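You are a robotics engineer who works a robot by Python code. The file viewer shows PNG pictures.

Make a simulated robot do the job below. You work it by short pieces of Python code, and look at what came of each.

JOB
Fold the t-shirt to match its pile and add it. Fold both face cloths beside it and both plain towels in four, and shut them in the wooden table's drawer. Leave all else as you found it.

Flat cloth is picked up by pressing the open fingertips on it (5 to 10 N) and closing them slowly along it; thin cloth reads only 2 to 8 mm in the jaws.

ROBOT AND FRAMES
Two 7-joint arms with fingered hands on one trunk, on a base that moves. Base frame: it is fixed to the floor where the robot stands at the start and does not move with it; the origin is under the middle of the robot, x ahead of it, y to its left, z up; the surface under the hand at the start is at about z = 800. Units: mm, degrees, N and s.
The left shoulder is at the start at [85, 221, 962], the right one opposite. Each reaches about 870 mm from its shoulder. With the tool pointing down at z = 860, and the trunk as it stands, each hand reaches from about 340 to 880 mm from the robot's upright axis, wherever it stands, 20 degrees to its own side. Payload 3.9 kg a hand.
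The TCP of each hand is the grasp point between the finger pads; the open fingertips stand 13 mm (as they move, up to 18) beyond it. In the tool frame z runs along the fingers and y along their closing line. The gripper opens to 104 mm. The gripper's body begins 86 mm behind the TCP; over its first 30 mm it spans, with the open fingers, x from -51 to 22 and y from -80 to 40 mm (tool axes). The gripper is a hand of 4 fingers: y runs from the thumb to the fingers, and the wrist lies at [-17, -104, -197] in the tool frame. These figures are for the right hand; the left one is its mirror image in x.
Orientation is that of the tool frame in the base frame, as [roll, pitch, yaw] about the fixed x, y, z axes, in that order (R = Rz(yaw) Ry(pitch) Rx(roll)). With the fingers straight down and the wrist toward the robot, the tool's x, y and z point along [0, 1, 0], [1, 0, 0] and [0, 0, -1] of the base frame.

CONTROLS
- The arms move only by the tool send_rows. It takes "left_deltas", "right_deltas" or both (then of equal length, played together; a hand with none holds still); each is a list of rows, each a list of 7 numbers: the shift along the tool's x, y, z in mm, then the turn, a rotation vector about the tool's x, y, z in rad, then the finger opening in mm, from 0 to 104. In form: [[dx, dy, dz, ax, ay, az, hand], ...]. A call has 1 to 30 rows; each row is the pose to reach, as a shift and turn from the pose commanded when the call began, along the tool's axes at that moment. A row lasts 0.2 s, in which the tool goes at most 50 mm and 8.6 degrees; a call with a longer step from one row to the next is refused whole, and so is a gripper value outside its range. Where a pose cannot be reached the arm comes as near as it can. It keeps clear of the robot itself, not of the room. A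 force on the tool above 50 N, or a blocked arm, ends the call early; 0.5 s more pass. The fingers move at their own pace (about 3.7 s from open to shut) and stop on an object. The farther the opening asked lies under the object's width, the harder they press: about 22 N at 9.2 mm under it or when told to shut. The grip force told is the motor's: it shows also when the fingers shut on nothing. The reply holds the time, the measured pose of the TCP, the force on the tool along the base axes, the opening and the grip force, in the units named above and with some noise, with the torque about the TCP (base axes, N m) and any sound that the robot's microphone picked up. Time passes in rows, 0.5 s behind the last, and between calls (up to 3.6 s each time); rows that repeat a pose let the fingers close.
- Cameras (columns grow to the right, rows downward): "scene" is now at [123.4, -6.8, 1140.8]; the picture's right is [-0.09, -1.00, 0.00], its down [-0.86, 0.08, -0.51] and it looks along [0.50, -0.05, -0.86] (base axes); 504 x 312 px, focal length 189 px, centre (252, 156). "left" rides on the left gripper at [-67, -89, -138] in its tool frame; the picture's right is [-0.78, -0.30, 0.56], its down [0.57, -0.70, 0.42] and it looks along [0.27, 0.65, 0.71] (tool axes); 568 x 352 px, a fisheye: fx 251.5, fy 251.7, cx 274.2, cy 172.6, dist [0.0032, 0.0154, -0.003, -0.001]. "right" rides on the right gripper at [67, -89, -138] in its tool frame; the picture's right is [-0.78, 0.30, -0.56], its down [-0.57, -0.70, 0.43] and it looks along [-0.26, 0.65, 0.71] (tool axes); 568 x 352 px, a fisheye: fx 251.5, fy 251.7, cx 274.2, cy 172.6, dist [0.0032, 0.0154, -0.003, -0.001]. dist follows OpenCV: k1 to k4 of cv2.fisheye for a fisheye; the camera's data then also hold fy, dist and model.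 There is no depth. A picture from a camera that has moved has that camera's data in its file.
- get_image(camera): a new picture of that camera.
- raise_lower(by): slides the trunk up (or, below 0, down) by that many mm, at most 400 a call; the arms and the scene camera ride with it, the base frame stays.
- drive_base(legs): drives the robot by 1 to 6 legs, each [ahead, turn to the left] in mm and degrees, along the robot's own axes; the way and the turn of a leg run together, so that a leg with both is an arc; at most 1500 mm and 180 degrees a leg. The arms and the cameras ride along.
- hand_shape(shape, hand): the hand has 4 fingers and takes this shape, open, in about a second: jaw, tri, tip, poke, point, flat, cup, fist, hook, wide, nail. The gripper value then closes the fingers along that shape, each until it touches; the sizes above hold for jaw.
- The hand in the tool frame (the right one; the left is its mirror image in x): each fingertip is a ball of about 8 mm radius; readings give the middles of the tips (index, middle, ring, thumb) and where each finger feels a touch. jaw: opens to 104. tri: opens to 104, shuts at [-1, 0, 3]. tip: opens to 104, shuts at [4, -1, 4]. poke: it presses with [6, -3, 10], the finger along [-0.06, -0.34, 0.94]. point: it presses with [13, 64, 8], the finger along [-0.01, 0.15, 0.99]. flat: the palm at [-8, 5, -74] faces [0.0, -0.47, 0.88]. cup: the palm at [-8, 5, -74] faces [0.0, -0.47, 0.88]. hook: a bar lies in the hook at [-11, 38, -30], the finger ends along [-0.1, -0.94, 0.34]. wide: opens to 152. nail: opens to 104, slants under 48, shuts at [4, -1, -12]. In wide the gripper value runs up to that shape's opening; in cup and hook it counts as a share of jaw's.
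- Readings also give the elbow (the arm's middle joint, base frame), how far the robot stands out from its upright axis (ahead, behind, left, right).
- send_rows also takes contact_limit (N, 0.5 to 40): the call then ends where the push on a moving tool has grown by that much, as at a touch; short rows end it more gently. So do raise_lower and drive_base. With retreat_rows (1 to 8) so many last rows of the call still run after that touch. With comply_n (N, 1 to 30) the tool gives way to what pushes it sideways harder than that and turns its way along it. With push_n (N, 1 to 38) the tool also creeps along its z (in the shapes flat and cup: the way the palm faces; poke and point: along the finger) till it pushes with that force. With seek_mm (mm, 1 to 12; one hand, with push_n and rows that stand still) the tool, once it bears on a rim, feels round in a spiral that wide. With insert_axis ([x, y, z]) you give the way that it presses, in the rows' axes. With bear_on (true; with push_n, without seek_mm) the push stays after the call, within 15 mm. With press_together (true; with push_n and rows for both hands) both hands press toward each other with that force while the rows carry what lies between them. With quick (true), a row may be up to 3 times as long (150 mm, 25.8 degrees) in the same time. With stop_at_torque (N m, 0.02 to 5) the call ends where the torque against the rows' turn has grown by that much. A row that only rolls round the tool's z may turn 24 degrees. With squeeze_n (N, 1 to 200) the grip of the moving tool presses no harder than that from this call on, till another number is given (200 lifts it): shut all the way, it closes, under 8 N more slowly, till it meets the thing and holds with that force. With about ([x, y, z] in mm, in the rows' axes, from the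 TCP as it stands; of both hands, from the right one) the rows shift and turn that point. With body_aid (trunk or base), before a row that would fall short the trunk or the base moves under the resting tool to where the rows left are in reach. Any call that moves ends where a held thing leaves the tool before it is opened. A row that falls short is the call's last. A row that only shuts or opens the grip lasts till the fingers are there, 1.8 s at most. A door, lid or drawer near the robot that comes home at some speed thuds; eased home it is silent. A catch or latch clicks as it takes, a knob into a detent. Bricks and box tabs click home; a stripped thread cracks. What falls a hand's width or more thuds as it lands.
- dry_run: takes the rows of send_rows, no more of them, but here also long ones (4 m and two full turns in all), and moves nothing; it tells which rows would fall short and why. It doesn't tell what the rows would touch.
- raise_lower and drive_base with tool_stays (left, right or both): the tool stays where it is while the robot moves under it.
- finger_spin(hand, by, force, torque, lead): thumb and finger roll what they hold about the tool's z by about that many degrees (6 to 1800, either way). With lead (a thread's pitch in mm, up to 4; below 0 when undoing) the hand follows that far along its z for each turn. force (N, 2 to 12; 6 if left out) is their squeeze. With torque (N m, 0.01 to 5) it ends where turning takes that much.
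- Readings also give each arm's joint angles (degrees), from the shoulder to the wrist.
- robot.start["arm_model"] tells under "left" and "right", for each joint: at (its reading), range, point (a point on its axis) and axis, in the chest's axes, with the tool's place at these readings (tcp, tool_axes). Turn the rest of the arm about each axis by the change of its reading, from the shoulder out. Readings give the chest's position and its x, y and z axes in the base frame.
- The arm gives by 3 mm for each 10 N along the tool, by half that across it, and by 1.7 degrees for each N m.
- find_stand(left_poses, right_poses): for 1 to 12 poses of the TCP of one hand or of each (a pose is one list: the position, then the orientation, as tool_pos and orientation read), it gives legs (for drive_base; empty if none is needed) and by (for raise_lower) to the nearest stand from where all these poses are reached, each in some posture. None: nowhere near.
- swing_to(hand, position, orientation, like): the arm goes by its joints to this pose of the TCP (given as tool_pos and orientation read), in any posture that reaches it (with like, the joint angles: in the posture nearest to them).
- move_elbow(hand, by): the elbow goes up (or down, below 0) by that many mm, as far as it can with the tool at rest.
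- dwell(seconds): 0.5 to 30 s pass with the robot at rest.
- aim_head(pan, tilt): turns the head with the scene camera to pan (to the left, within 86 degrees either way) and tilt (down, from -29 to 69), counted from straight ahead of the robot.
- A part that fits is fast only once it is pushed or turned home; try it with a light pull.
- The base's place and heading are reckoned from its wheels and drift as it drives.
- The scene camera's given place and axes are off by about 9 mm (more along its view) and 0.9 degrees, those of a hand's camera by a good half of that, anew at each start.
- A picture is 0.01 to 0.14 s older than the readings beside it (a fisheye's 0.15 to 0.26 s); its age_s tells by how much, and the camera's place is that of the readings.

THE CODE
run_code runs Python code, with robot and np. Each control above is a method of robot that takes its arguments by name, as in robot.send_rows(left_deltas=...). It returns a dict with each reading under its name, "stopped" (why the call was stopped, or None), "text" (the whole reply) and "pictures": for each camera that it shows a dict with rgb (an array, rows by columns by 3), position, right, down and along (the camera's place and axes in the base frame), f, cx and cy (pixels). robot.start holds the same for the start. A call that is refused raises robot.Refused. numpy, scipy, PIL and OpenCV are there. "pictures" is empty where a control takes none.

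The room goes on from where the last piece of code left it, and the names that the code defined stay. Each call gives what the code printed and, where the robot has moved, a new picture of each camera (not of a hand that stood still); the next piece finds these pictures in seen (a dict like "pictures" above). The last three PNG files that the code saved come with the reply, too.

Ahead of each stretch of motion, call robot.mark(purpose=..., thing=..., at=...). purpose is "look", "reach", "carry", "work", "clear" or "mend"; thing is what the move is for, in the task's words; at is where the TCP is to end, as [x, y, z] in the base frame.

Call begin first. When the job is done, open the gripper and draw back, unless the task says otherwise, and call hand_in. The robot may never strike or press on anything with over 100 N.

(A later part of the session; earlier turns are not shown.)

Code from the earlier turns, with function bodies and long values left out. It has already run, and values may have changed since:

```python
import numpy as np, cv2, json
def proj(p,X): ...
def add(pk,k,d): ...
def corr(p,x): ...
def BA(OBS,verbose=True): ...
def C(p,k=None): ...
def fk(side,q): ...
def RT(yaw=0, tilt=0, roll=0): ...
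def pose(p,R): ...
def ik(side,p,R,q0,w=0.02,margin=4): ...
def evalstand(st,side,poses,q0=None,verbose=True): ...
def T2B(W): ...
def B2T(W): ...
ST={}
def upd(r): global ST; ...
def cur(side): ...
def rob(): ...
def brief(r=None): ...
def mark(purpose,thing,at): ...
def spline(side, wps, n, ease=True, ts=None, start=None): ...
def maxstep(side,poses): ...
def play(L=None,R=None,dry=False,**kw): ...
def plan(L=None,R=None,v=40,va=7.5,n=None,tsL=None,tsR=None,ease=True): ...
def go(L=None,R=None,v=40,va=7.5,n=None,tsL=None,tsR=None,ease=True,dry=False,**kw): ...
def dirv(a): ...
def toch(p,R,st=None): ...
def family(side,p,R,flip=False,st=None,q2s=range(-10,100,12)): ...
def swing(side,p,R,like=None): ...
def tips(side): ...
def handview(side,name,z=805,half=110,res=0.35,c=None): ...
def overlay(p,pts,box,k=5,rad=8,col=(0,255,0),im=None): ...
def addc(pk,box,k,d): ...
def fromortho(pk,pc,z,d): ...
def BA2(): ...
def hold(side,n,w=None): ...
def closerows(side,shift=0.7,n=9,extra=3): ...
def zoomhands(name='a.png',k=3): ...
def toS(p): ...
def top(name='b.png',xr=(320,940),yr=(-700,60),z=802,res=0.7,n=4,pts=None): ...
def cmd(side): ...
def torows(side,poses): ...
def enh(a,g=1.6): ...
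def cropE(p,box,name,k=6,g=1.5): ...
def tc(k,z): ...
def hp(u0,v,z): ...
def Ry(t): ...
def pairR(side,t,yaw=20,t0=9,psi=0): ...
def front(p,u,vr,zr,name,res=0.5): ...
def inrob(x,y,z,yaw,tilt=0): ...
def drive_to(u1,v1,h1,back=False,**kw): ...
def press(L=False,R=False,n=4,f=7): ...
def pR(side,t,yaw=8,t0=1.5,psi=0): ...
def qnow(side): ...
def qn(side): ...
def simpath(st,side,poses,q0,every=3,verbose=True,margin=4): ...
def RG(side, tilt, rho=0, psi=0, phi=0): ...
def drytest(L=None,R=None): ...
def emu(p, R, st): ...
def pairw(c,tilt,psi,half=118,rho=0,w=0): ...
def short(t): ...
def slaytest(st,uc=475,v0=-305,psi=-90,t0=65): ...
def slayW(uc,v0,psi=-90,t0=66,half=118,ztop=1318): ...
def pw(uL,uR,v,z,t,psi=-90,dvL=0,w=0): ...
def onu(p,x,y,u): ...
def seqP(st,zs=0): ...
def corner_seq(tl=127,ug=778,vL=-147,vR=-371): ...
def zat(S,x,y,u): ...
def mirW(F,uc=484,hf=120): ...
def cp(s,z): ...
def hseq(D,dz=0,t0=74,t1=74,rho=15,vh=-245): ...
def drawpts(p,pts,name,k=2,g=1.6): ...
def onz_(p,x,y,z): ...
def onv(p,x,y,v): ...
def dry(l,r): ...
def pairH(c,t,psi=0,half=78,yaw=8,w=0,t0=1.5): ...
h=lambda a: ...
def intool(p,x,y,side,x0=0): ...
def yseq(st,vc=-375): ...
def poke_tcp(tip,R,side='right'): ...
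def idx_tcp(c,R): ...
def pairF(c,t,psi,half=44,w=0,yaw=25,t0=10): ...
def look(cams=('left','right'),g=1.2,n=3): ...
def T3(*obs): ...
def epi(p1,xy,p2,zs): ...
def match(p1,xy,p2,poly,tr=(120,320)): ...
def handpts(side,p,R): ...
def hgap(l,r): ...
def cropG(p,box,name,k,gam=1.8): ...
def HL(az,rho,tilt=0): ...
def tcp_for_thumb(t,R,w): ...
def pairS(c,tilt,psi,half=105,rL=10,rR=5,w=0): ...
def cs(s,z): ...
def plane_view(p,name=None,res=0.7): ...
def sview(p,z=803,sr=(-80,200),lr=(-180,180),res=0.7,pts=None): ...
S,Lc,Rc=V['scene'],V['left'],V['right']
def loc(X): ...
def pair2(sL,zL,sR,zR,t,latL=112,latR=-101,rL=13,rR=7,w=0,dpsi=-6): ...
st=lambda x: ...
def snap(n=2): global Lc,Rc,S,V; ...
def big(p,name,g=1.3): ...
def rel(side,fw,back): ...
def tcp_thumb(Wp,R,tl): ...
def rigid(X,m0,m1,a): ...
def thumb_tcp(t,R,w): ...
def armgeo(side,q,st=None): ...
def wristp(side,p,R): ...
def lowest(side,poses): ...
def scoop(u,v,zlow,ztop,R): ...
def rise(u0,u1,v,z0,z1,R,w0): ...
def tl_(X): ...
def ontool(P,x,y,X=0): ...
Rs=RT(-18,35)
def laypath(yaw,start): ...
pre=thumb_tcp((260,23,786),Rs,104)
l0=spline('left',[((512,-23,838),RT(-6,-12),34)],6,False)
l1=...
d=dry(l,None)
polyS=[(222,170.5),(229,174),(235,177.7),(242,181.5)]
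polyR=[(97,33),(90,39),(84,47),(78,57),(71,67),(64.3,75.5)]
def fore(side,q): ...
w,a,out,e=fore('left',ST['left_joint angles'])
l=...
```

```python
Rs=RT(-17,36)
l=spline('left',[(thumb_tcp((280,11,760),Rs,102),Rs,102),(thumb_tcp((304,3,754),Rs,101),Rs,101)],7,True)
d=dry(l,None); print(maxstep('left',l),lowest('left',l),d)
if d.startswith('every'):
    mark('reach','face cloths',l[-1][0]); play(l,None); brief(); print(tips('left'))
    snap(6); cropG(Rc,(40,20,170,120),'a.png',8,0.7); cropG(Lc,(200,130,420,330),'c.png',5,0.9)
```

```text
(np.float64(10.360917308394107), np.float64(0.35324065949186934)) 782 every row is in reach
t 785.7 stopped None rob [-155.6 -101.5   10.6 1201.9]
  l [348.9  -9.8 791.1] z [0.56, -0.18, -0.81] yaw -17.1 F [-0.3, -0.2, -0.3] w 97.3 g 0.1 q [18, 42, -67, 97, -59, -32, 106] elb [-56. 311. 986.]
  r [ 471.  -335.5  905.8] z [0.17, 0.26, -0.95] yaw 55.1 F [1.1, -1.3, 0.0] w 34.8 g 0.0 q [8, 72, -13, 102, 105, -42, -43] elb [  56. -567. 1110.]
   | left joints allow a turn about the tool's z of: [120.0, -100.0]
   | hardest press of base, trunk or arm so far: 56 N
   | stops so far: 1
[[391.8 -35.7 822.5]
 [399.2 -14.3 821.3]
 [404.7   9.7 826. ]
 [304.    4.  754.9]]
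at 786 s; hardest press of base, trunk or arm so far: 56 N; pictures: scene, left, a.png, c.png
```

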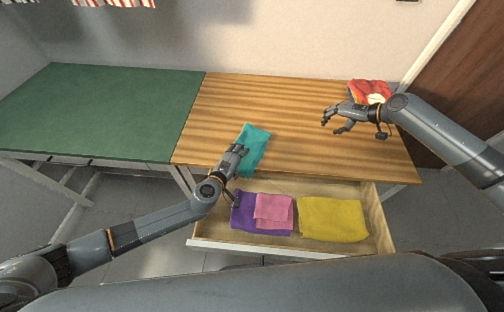

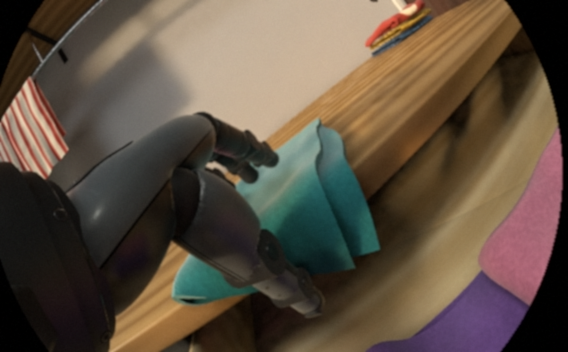

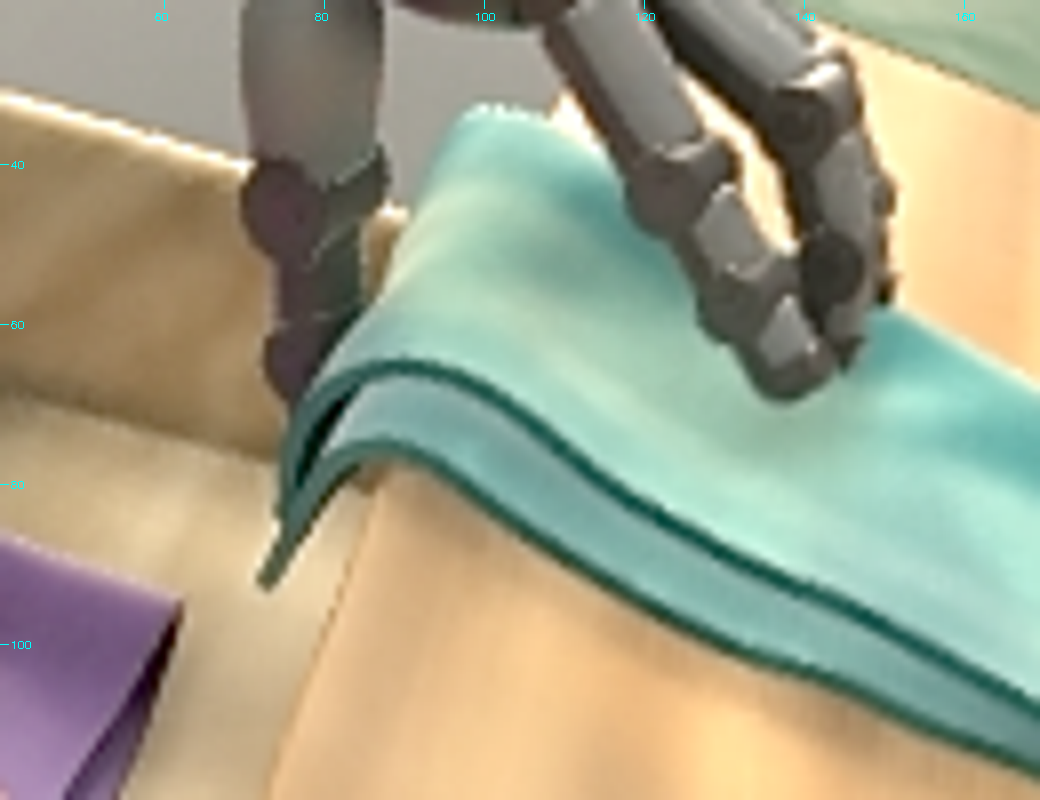

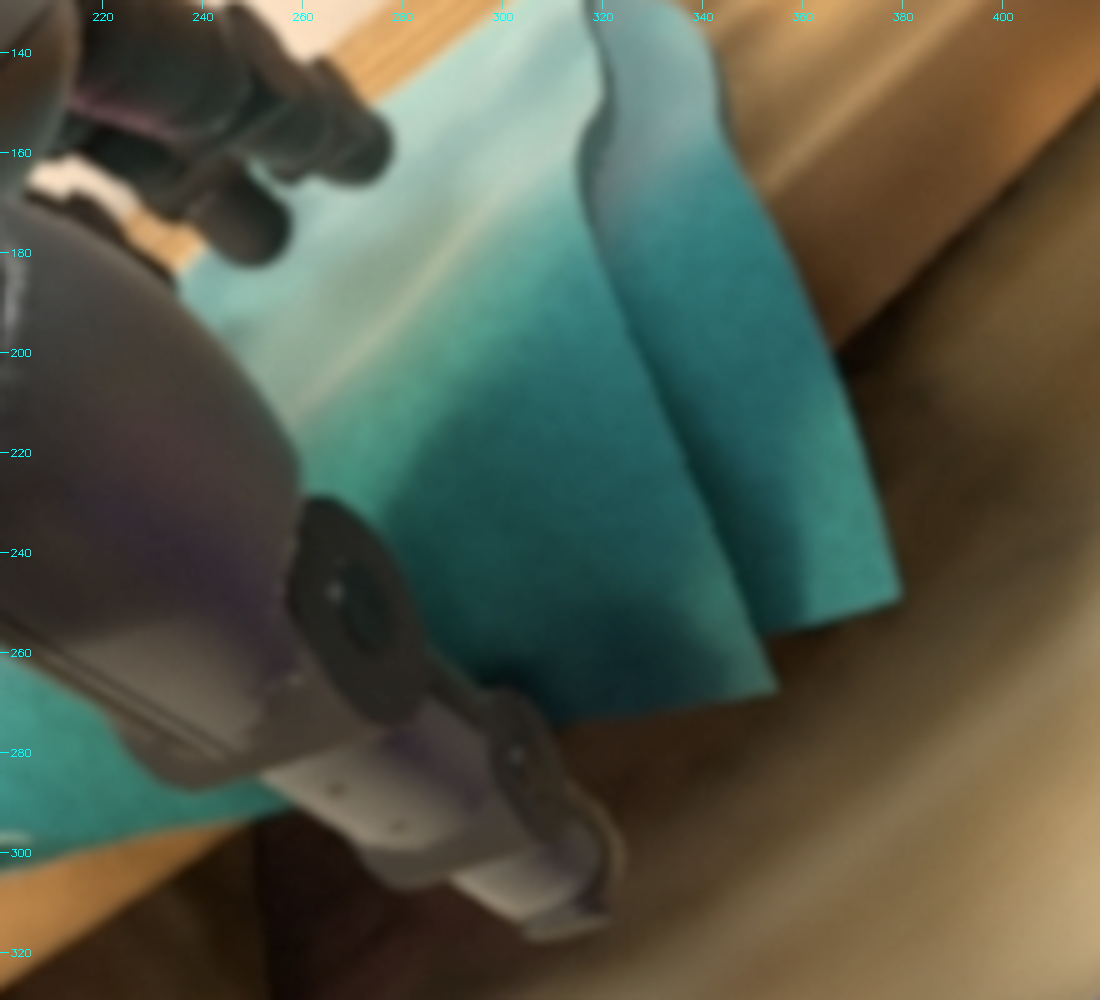

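```python
l=[]
for w in np.r_[np.linspace(101,0,19)[1:],0,0]:
    z=np.interp(w,[0,20,42,74,101],[809,805,797,774,754]); u=np.interp(w,[0,42,74,101],[309,310,309,304]); v=np.interp(w,[0,74,101],[2,2,3])
    l.append((thumb_tcp((u,v,z),Rs,w),Rs,w))
d=dry(l,None); print(maxstep('left',l),lowest('left',l),d)
if d.startswith('every'):
    mark('reach','face cloths',l[-1][0]); play(l[:11],None); brief(); print(tips('left'))
    snap(6); cropG(Rc,(40,0,170,120),'a.png',8,0.7); cropG(Lc,(200,100,420,330),'c.png',4.5 if False else 4,0.9)
```

```text
(np.float64(3.2739931923895806), np.float64(0.2236067750451259)) 785 every row is in reach
t 788.4 stopped None rob [-155.6 -101.5   10.6 1201.5]
  l [329.8  -4.3 816.8] z [0.56, -0.17, -0.81] yaw -17.0 F [-0.1, 0.2, -0.2] w 39.6 g 0.0 q [18, 46, -68, 106, -55, -35, 102] elb [-67. 328. 999.]
  r [ 470.9 -335.4  905.8] z [0.17, 0.26, -0.95] yaw 55.1 F [1.1, -1.1, -0.1] w 34.8 g 0.0 q [8, 72, -13, 102, 105, -42, -43] elb [  56. -567. 1110.]
   | left joints allow a turn about the tool's z of: [340.0, -110.0]
   | hardest press of base, trunk or arm so far: 56 N
   | stops so far: 1
[[349.5 -21.5 829.4]
 [356.2  -0.7 829.5]
 [358.6  20.7 832.1]
 [309.    1.3 797.3]]
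at 788 s; hardest press of base, trunk or arm so far: 56 N; pictures: scene, left, a.png, c.png
```

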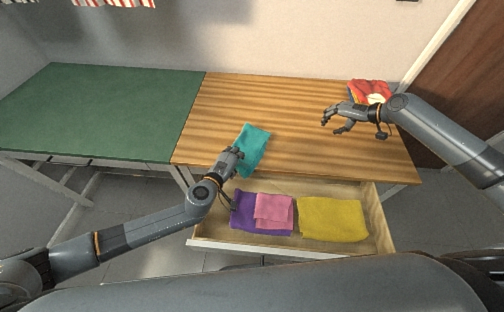

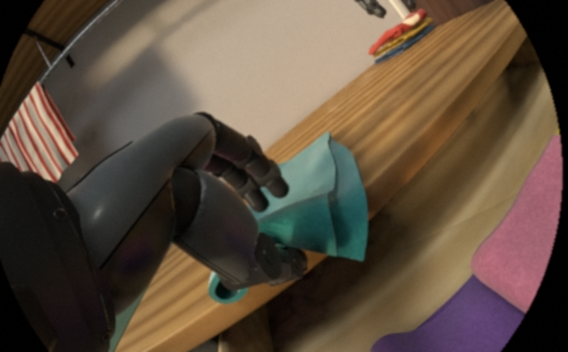

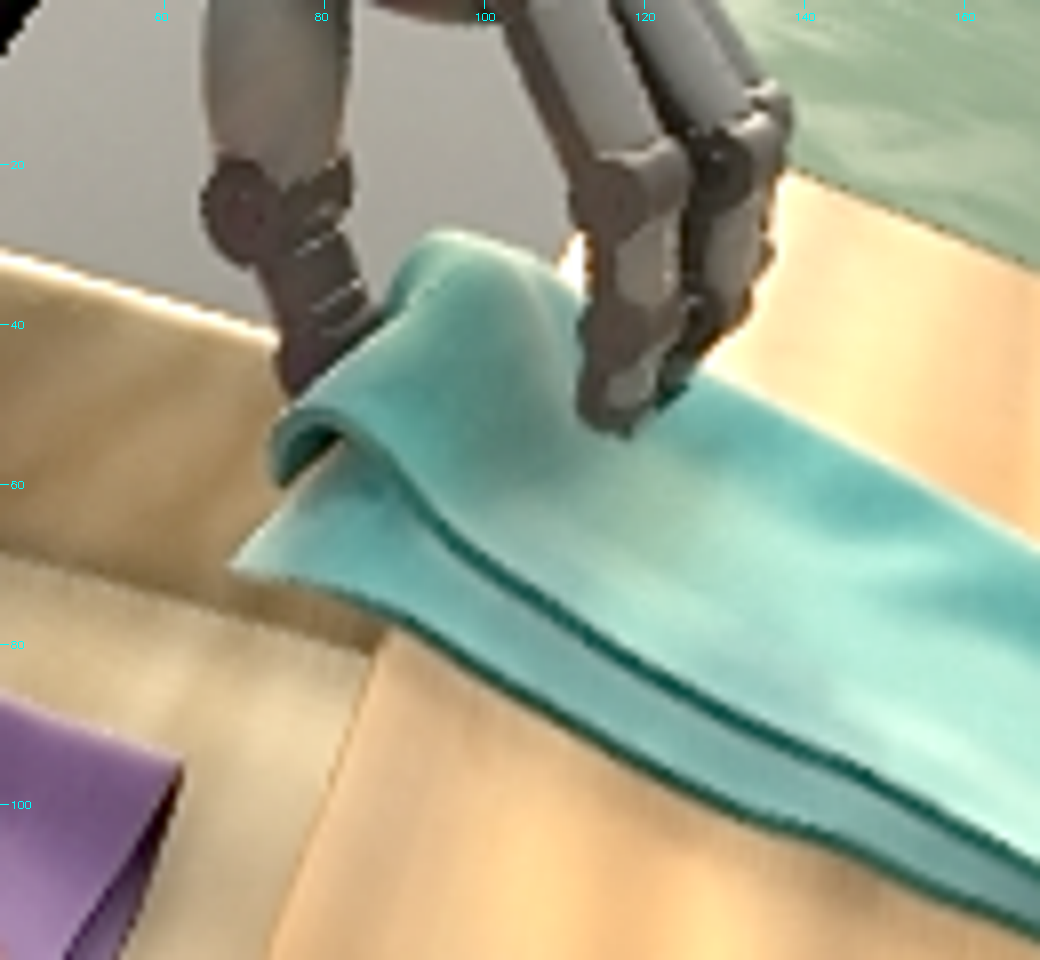

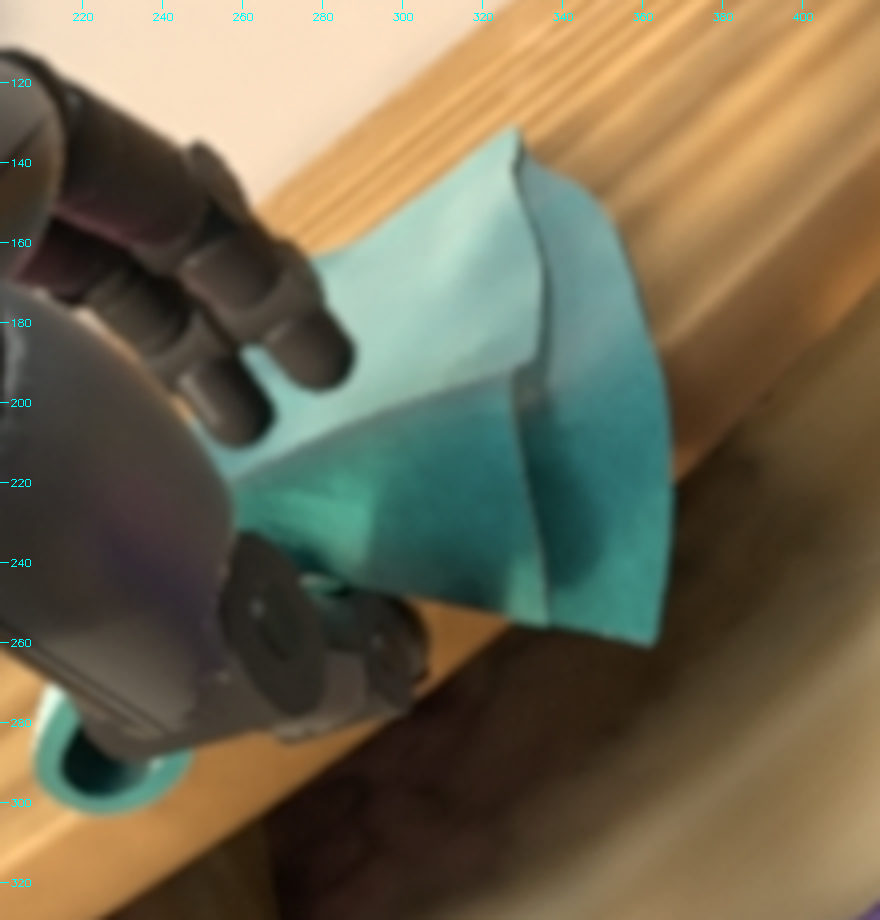

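```python
Rs2=RT(-17,50)
a=spline('left',[(thumb_tcp((309,2,812),RT(-17,41),42),RT(-17,41),42),(thumb_tcp((310,2,829),Rs2,42),Rs2,42)],7,True)
d=dry(a,None); print(maxstep('left',a),lowest('left',a),d)
if d.startswith('every'):
    mark('reach','face cloths',a[-1][0]); play(a,None); brief(); print(tips('left'))
    snap(8); cropG(Rc,(40,0,170,120),'a.png',8,0.7); cropG(Lc,(200,130,400,330),'c.png',5,0.8)
```

```text
(np.float64(7.1707852191531805), np.float64(2.5951409042273377)) 793 every row is in reach
t 790.4 stopped None rob [-155.6 -101.5   10.6 1201.5]
  l [325.6  -3.2 854. ] z [0.73, -0.22, -0.64] yaw -17.1 F [0.0, 0.2, -0.3] w 41.1 g 0.1 q [14, 47, -64, 104, -82, -36, 122] elb [-85. 330. 997.]
  r [ 470.9 -335.4  905.9] z [0.17, 0.26, -0.95] yaw 55.1 F [1.2, -1.0, -0.1] w 34.8 g 0.1 q [8, 72, -13, 102, 105, -42, -43] elb [  56. -567. 1110.]
   | left joints allow a turn about the tool's z of: [150.0, -110.0]
   | hardest press of base, trunk or arm so far: 56 N
   | stops so far: 1
[[342.9 -17.9 872.5]
 [349.1   1.3 874. ]
 [353.1  21.9 876.1]
 [309.8   1.4 828.9]]
at 790 s; hardest press of base, trunk or arm so far: 56 N; pictures: scene, left, a.png, c.png
```

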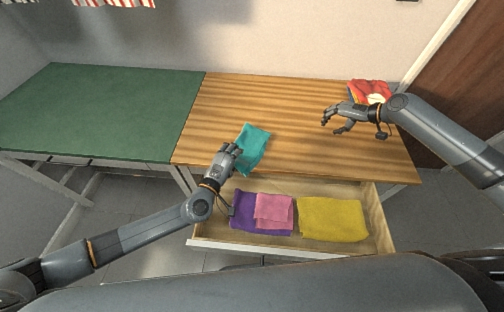

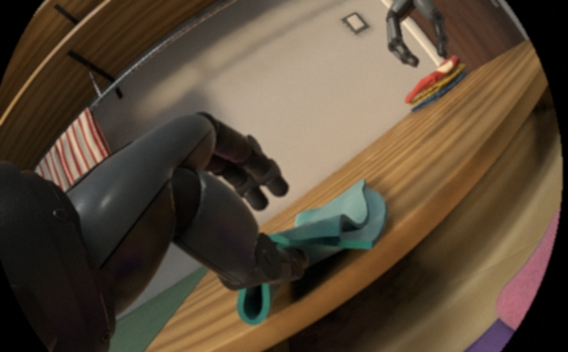

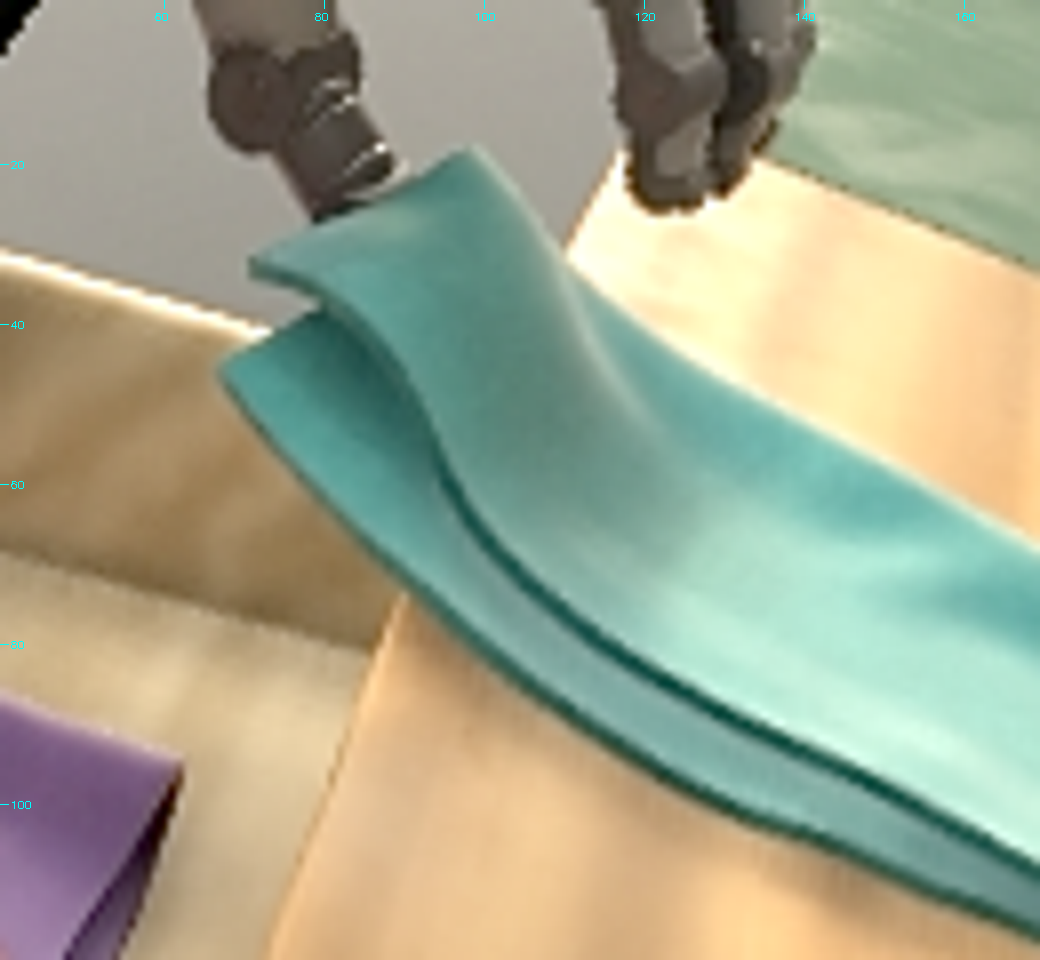

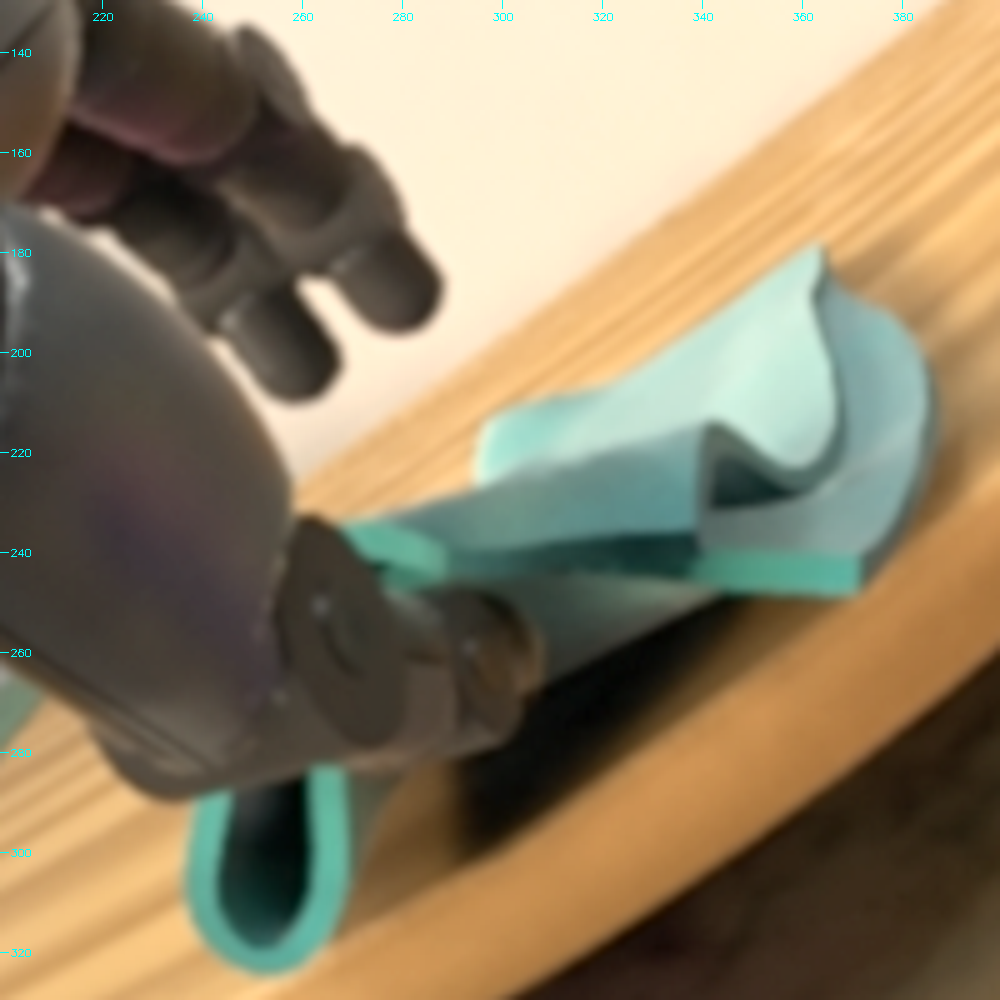

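```python
p,R=cur('left')
polyR=[(98,18.5),(88,24),(79,28),(71,32)]
for xy in [(272,237),(285,240),(300,241),(320,240),(338,237)]:
    X,e=match(Lc,xy,Rc,polyR,(110,230)); print('top',xy,X,e,(R.T@(X-p)).round())
X,e=T3((Lc,371,244),(Rc,67.5,46)); print('bottom corner',X,e,(R.T@(X-p)).round())
X,e=T3((Lc,339,236),(Rc,71,32)); print('top corner',X,e,(R.T@(X-p)).round())
for xy in [(281,246),(278,239)]:
    print(xy,ontool(Lc,*xy,0),ontool(Lc,*xy,-6))
print(ST['left_fingertips'])
```

```text
top (272, 237) [299.   2. 851.] 0.2 [ -3. -20. -19.]
top (285, 240) [293.  -3. 846.] 0.2 [ -9. -26. -19.]
top (300, 241) [286. -10. 842.] 0.2 [-18. -32. -20.]
top (320, 240) [280. -19. 838.] 1.6 [-28. -37. -20.]
top (338, 237) [278. -28. 833.] 7.1 [-38. -41. -16.]
bottom corner [283. -38. 821.] [5.1, 5.1] [-46. -45.  -2.]
top corner [281. -26. 838.] [5.1, 5.1] [-35. -35. -17.]
(281, 246) [  0. -22.  -7.] [ -6. -28. -19.]
(278, 239) [  0. -17.  -7.] [ -6. -24. -20.]
[[-9.0, 27.6, 4.0], [11.1, 28.9, 3.4], [32.0, 29.1, 0.5], [-0.3, -29.8, 3.6]]
at 790 s; hardest press of base, trunk or arm so far: 56 N; pictures: none, as the robot has not moved
```

```python
t0=np.array([310,2,829.])
l=[(thumb_tcp(t0+[0,0,min(i,4)*0.8],Rs2,w),Rs2,w) for i,w in enumerate(np.r_[np.linspace(42,0,9)[1:],0,0])]
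print(lowest('left',l))
mark('reach','face cloths',l[-1][0]); play(l,None); brief(); print(tips('left'))
snap(8); cropG(Rc,(40,0,170,120),'a.png',8,0.7); cropG(Lc,(200,130,400,330),'c.png',5,0.8)
```

```text
781
t 792.9 stopped None rob [-155.6 -101.5   10.6 1201.5]
  l [313.    1.2 840.6] z [0.73, -0.23, -0.64] yaw -17.1 F [-0.1, 0.1, -0.1] w 0.0 g 21.6 q [13, 48, -64, 104, -86, -37, 127] elb [-92. 334. 999.]
  r [ 470.9 -335.4  905.9] z [0.17, 0.26, -0.95] yaw 55.1 F [1.3, -1.1, -0.2] w 34.8 g 0.1 q [8, 72, -13, 102, 105, -42, -43] elb [  56. -567. 1110.]
   | left_mean force: [-0.06, 0.03, -0.11]
   | right_mean force: [1.22, -1.19, -0.18]
   | left joints allow a turn about the tool's z of: [160.0, -120.0]
   | hardest press of base, trunk or arm so far: 56 N
   | stops so far: 1
[[318.3  -7.5 840.8]
 [323.5   9.  841.6]
 [321.9  29.4 840.4]
 [309.5   2.5 829.5]]
at 793 s; hardest press of base, trunk or arm so far: 56 N; pictures: scene, left, a.png, c.png
```

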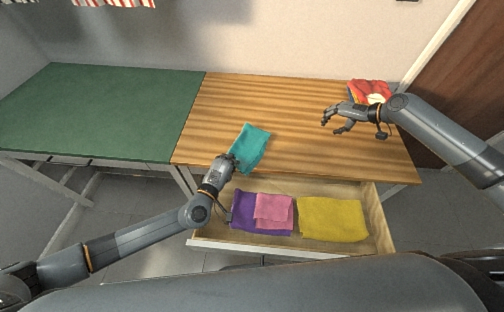

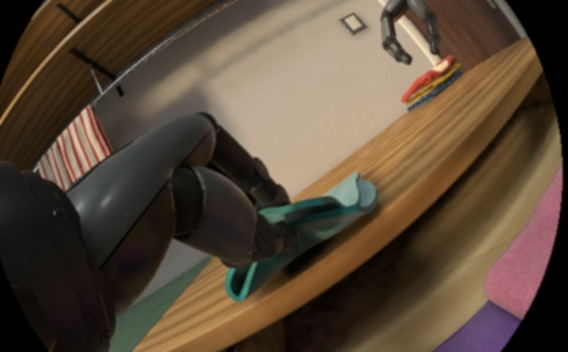

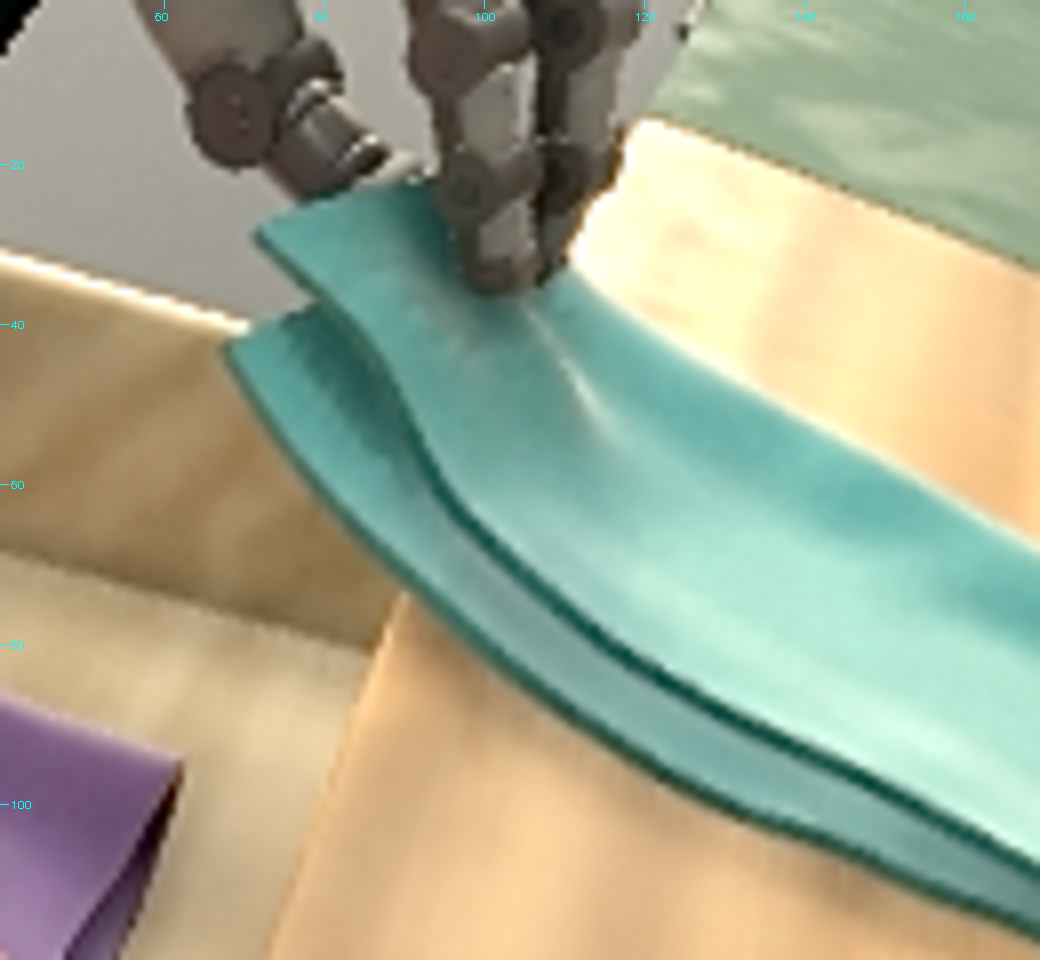

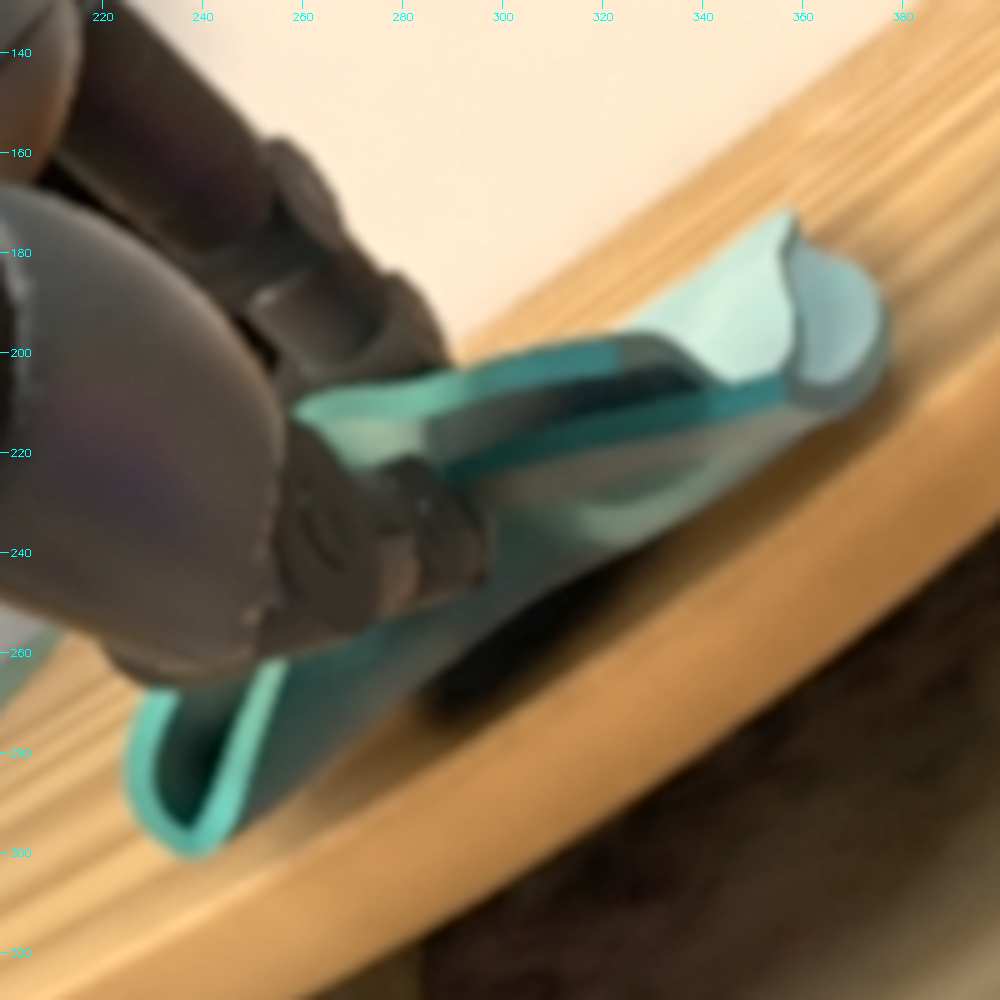

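```python
l,_=plan([((326,-6,900),RT(-20,36),0),((336,-70,1000),RT(-36,20),0),((312,-131,1072),RT(-55,12),0)],None,v=20,va=5)
d=dry(l,None); print(len(l),d); print(simpath(rob(),'left',l,ST['left_joint angles'],every=4))
k=int(np.argmin([abs(p[2]-935) for p,_,_ in l]))+1
if d.startswith('every'):
    mark('carry','face cloths',l[-1][0]); play(l[:k],None); brief(); rest=l[k:]
    snap(6); big(Rc,'a.png',1.2); big(Lc,'b.png',1.2); cropG(S,(200,90,290,190),'c.png',9,1.0)
```

```text
21 every row is in reach
l 3 [321.  -1. 873.] err 0.0 0.0 q [ 16.  51. -66. 113. -60. -35. 105.] elb [ -77.  348. 1014.] wr [128.  82. 948.]
l 7 [330. -16. 926.] err 0.0 0.0 q [ 34.  58. -73. 126. -24. -41.  84.] elb [ -18.  371. 1073.] wr [ 160.   77. 1037.]
l 11 [336. -60. 987.] err 0.0 0.0 q [ 59.  59. -79. 131.  12. -44.  70.] elb [  54.  363. 1150.] wr [ 203.   48. 1130.]
l 15 [ 329.  -99. 1037.] err 0.0 0.0 q [ 76.  58. -80. 131.  40. -41.  56.] elb [  90.  343. 1217.] wr [ 231.   22. 1196.]
l 19 [ 315. -127. 1067.] err 0.0 0.0 q [ 86.  56. -80. 130.  60. -39.  45.] elb [ 106.  324. 1257.] wr [ 242.   -0. 1236.]
l 20 [ 312. -131. 1072.] err 0.0 0.0 q [ 88.  55. -80. 129.  63. -39.  43.] elb [ 108.  320. 1262.] wr [ 244.   -4. 1242.]
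(np.float64(0.03259788636401808), np.float64(9.934087699997697), array([ 87.8,  55.1, -79.5, 129.2,  62.8, -39.3,  42.8]))
t 795.2 stopped None rob [-155.6 -101.5   10.6 1201.3]
  l [331.7 -25.6 940.6] z [0.45, -0.21, -0.87] yaw -26.5 F [-0.3, -0.3, -0.6] w 0.0 g 22.7 q [37, 58, -72, 128, -14, -42, 77] elb [  -8.  368. 1080.]
  r [ 471.  -335.7  905.6] z [0.17, 0.26, -0.95] yaw 55.1 F [1.4, -1.1, -0.2] w 34.8 g 0.1 q [8, 72, -13, 102, 105, -42, -43] elb [  56. -567. 1110.]
   | left joints allow a turn about the tool's z of: [240.0, -100.0]
   | hardest press of base, trunk or arm so far: 56 N
   | stops so far: 1
at 795 s; hardest press of base, trunk or arm so far: 56 N; pictures: scene, left, a.png, b.png, c.png
```

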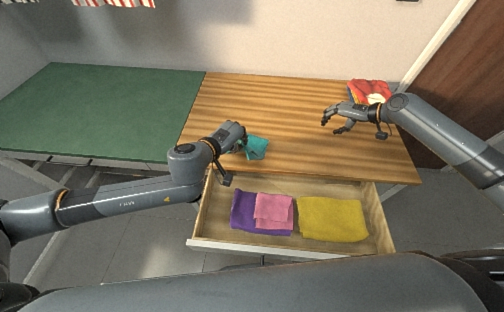

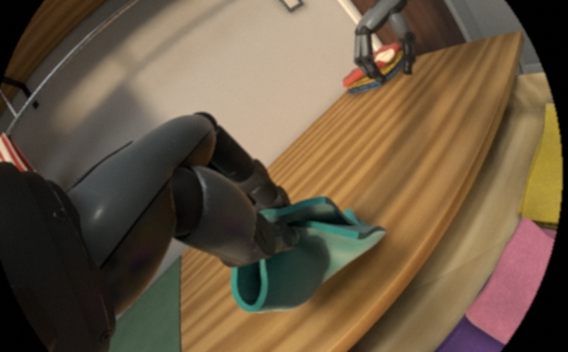

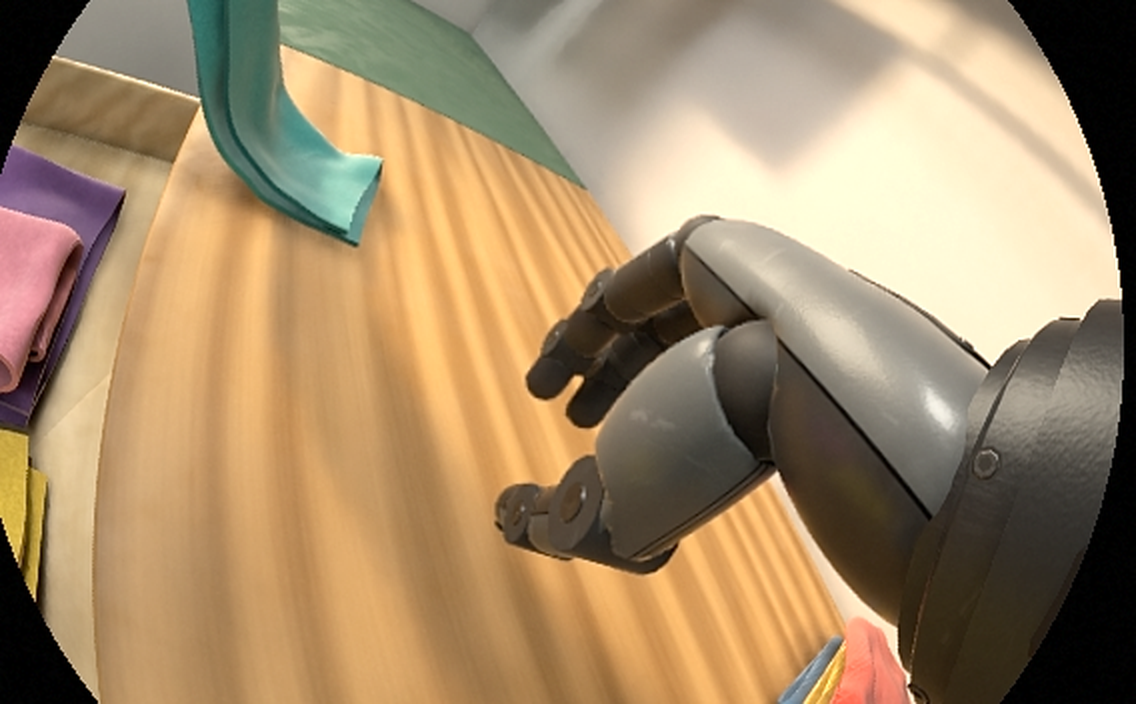

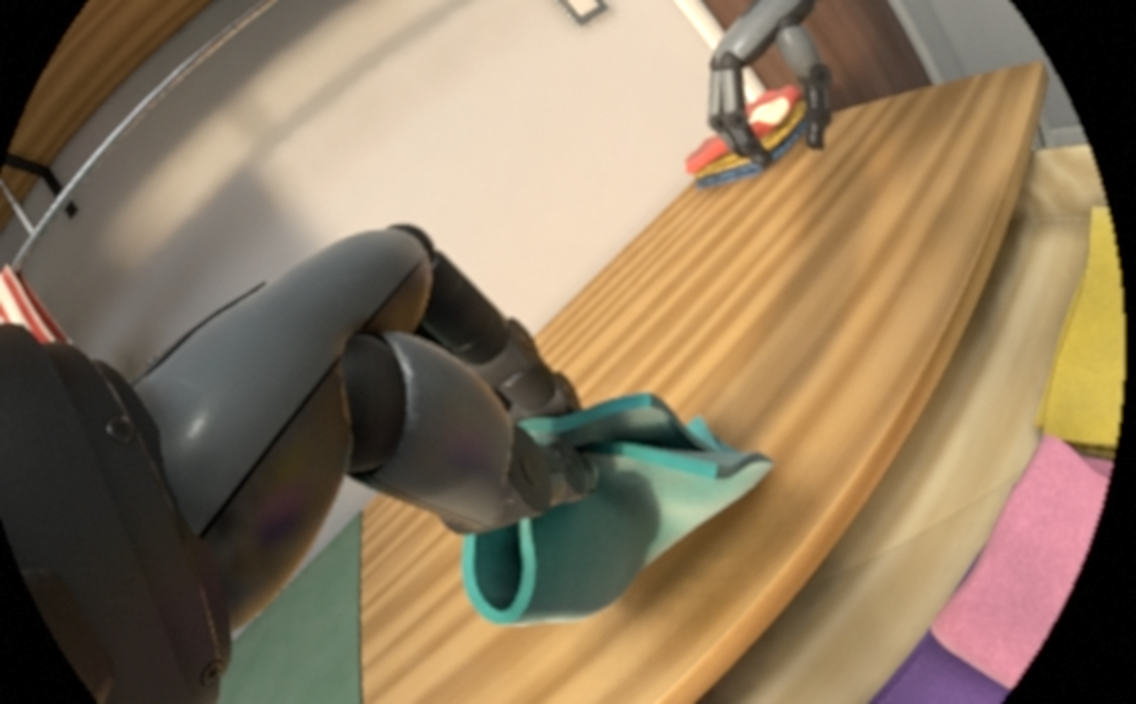

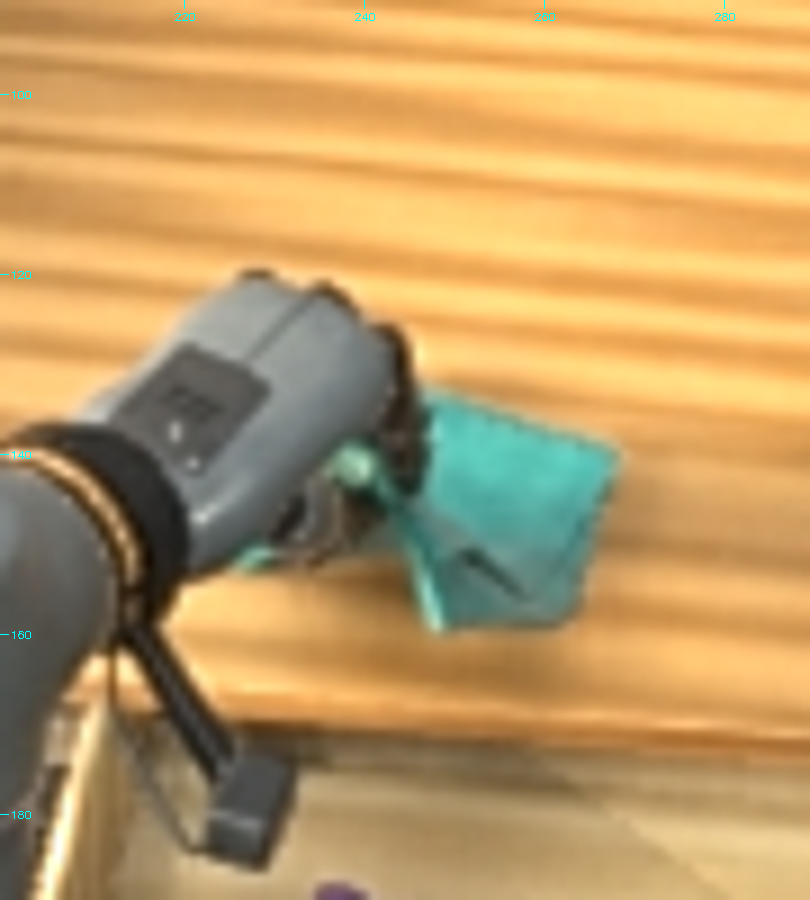

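```python
l,_=plan([((336,-70,1000),RT(-36,20),0),((312,-131,1078),RT(-55,12),0)],None,v=20,va=5)
d=dry(l,None); print(len(l),d)
if d.startswith('every'):
    play(l,None); brief()
    snap(4); big(Rc,'a.png',1.2); big(Lc,'b.png',1.2); cropG(S,(230,80,330,190),'c.png',9,1.0)
```

```text
12 every row is in reach
t 798.2 stopped None rob [-155.6 -101.5   10.6 1201.7]
  l [ 311.1 -130.5 1078.8] z [0.12, -0.17, -0.98] yaw -55.2 F [-0.2, 0.1, -0.7] w 0.0 g 21.9 q [87, 56, -78, 130, 64, -40, 41] elb [ 104.  321. 1261.]
  r [ 471.  -335.5  905.8] z [0.17, 0.26, -0.95] yaw 55.1 F [1.3, -1.0, -0.1] w 34.8 g 0.1 q [8, 72, -13, 102, 105, -42, -43] elb [  56. -567. 1110.]
   | left joints allow a turn about the tool's z of: [200.0, -130.0]
   | hardest press of base, trunk or arm so far: 56 N
   | stops so far: 1
at 800 s; hardest press of base, trunk or arm so far: 56 N; pictures: scene, left, a.png, b.png, c.png
```

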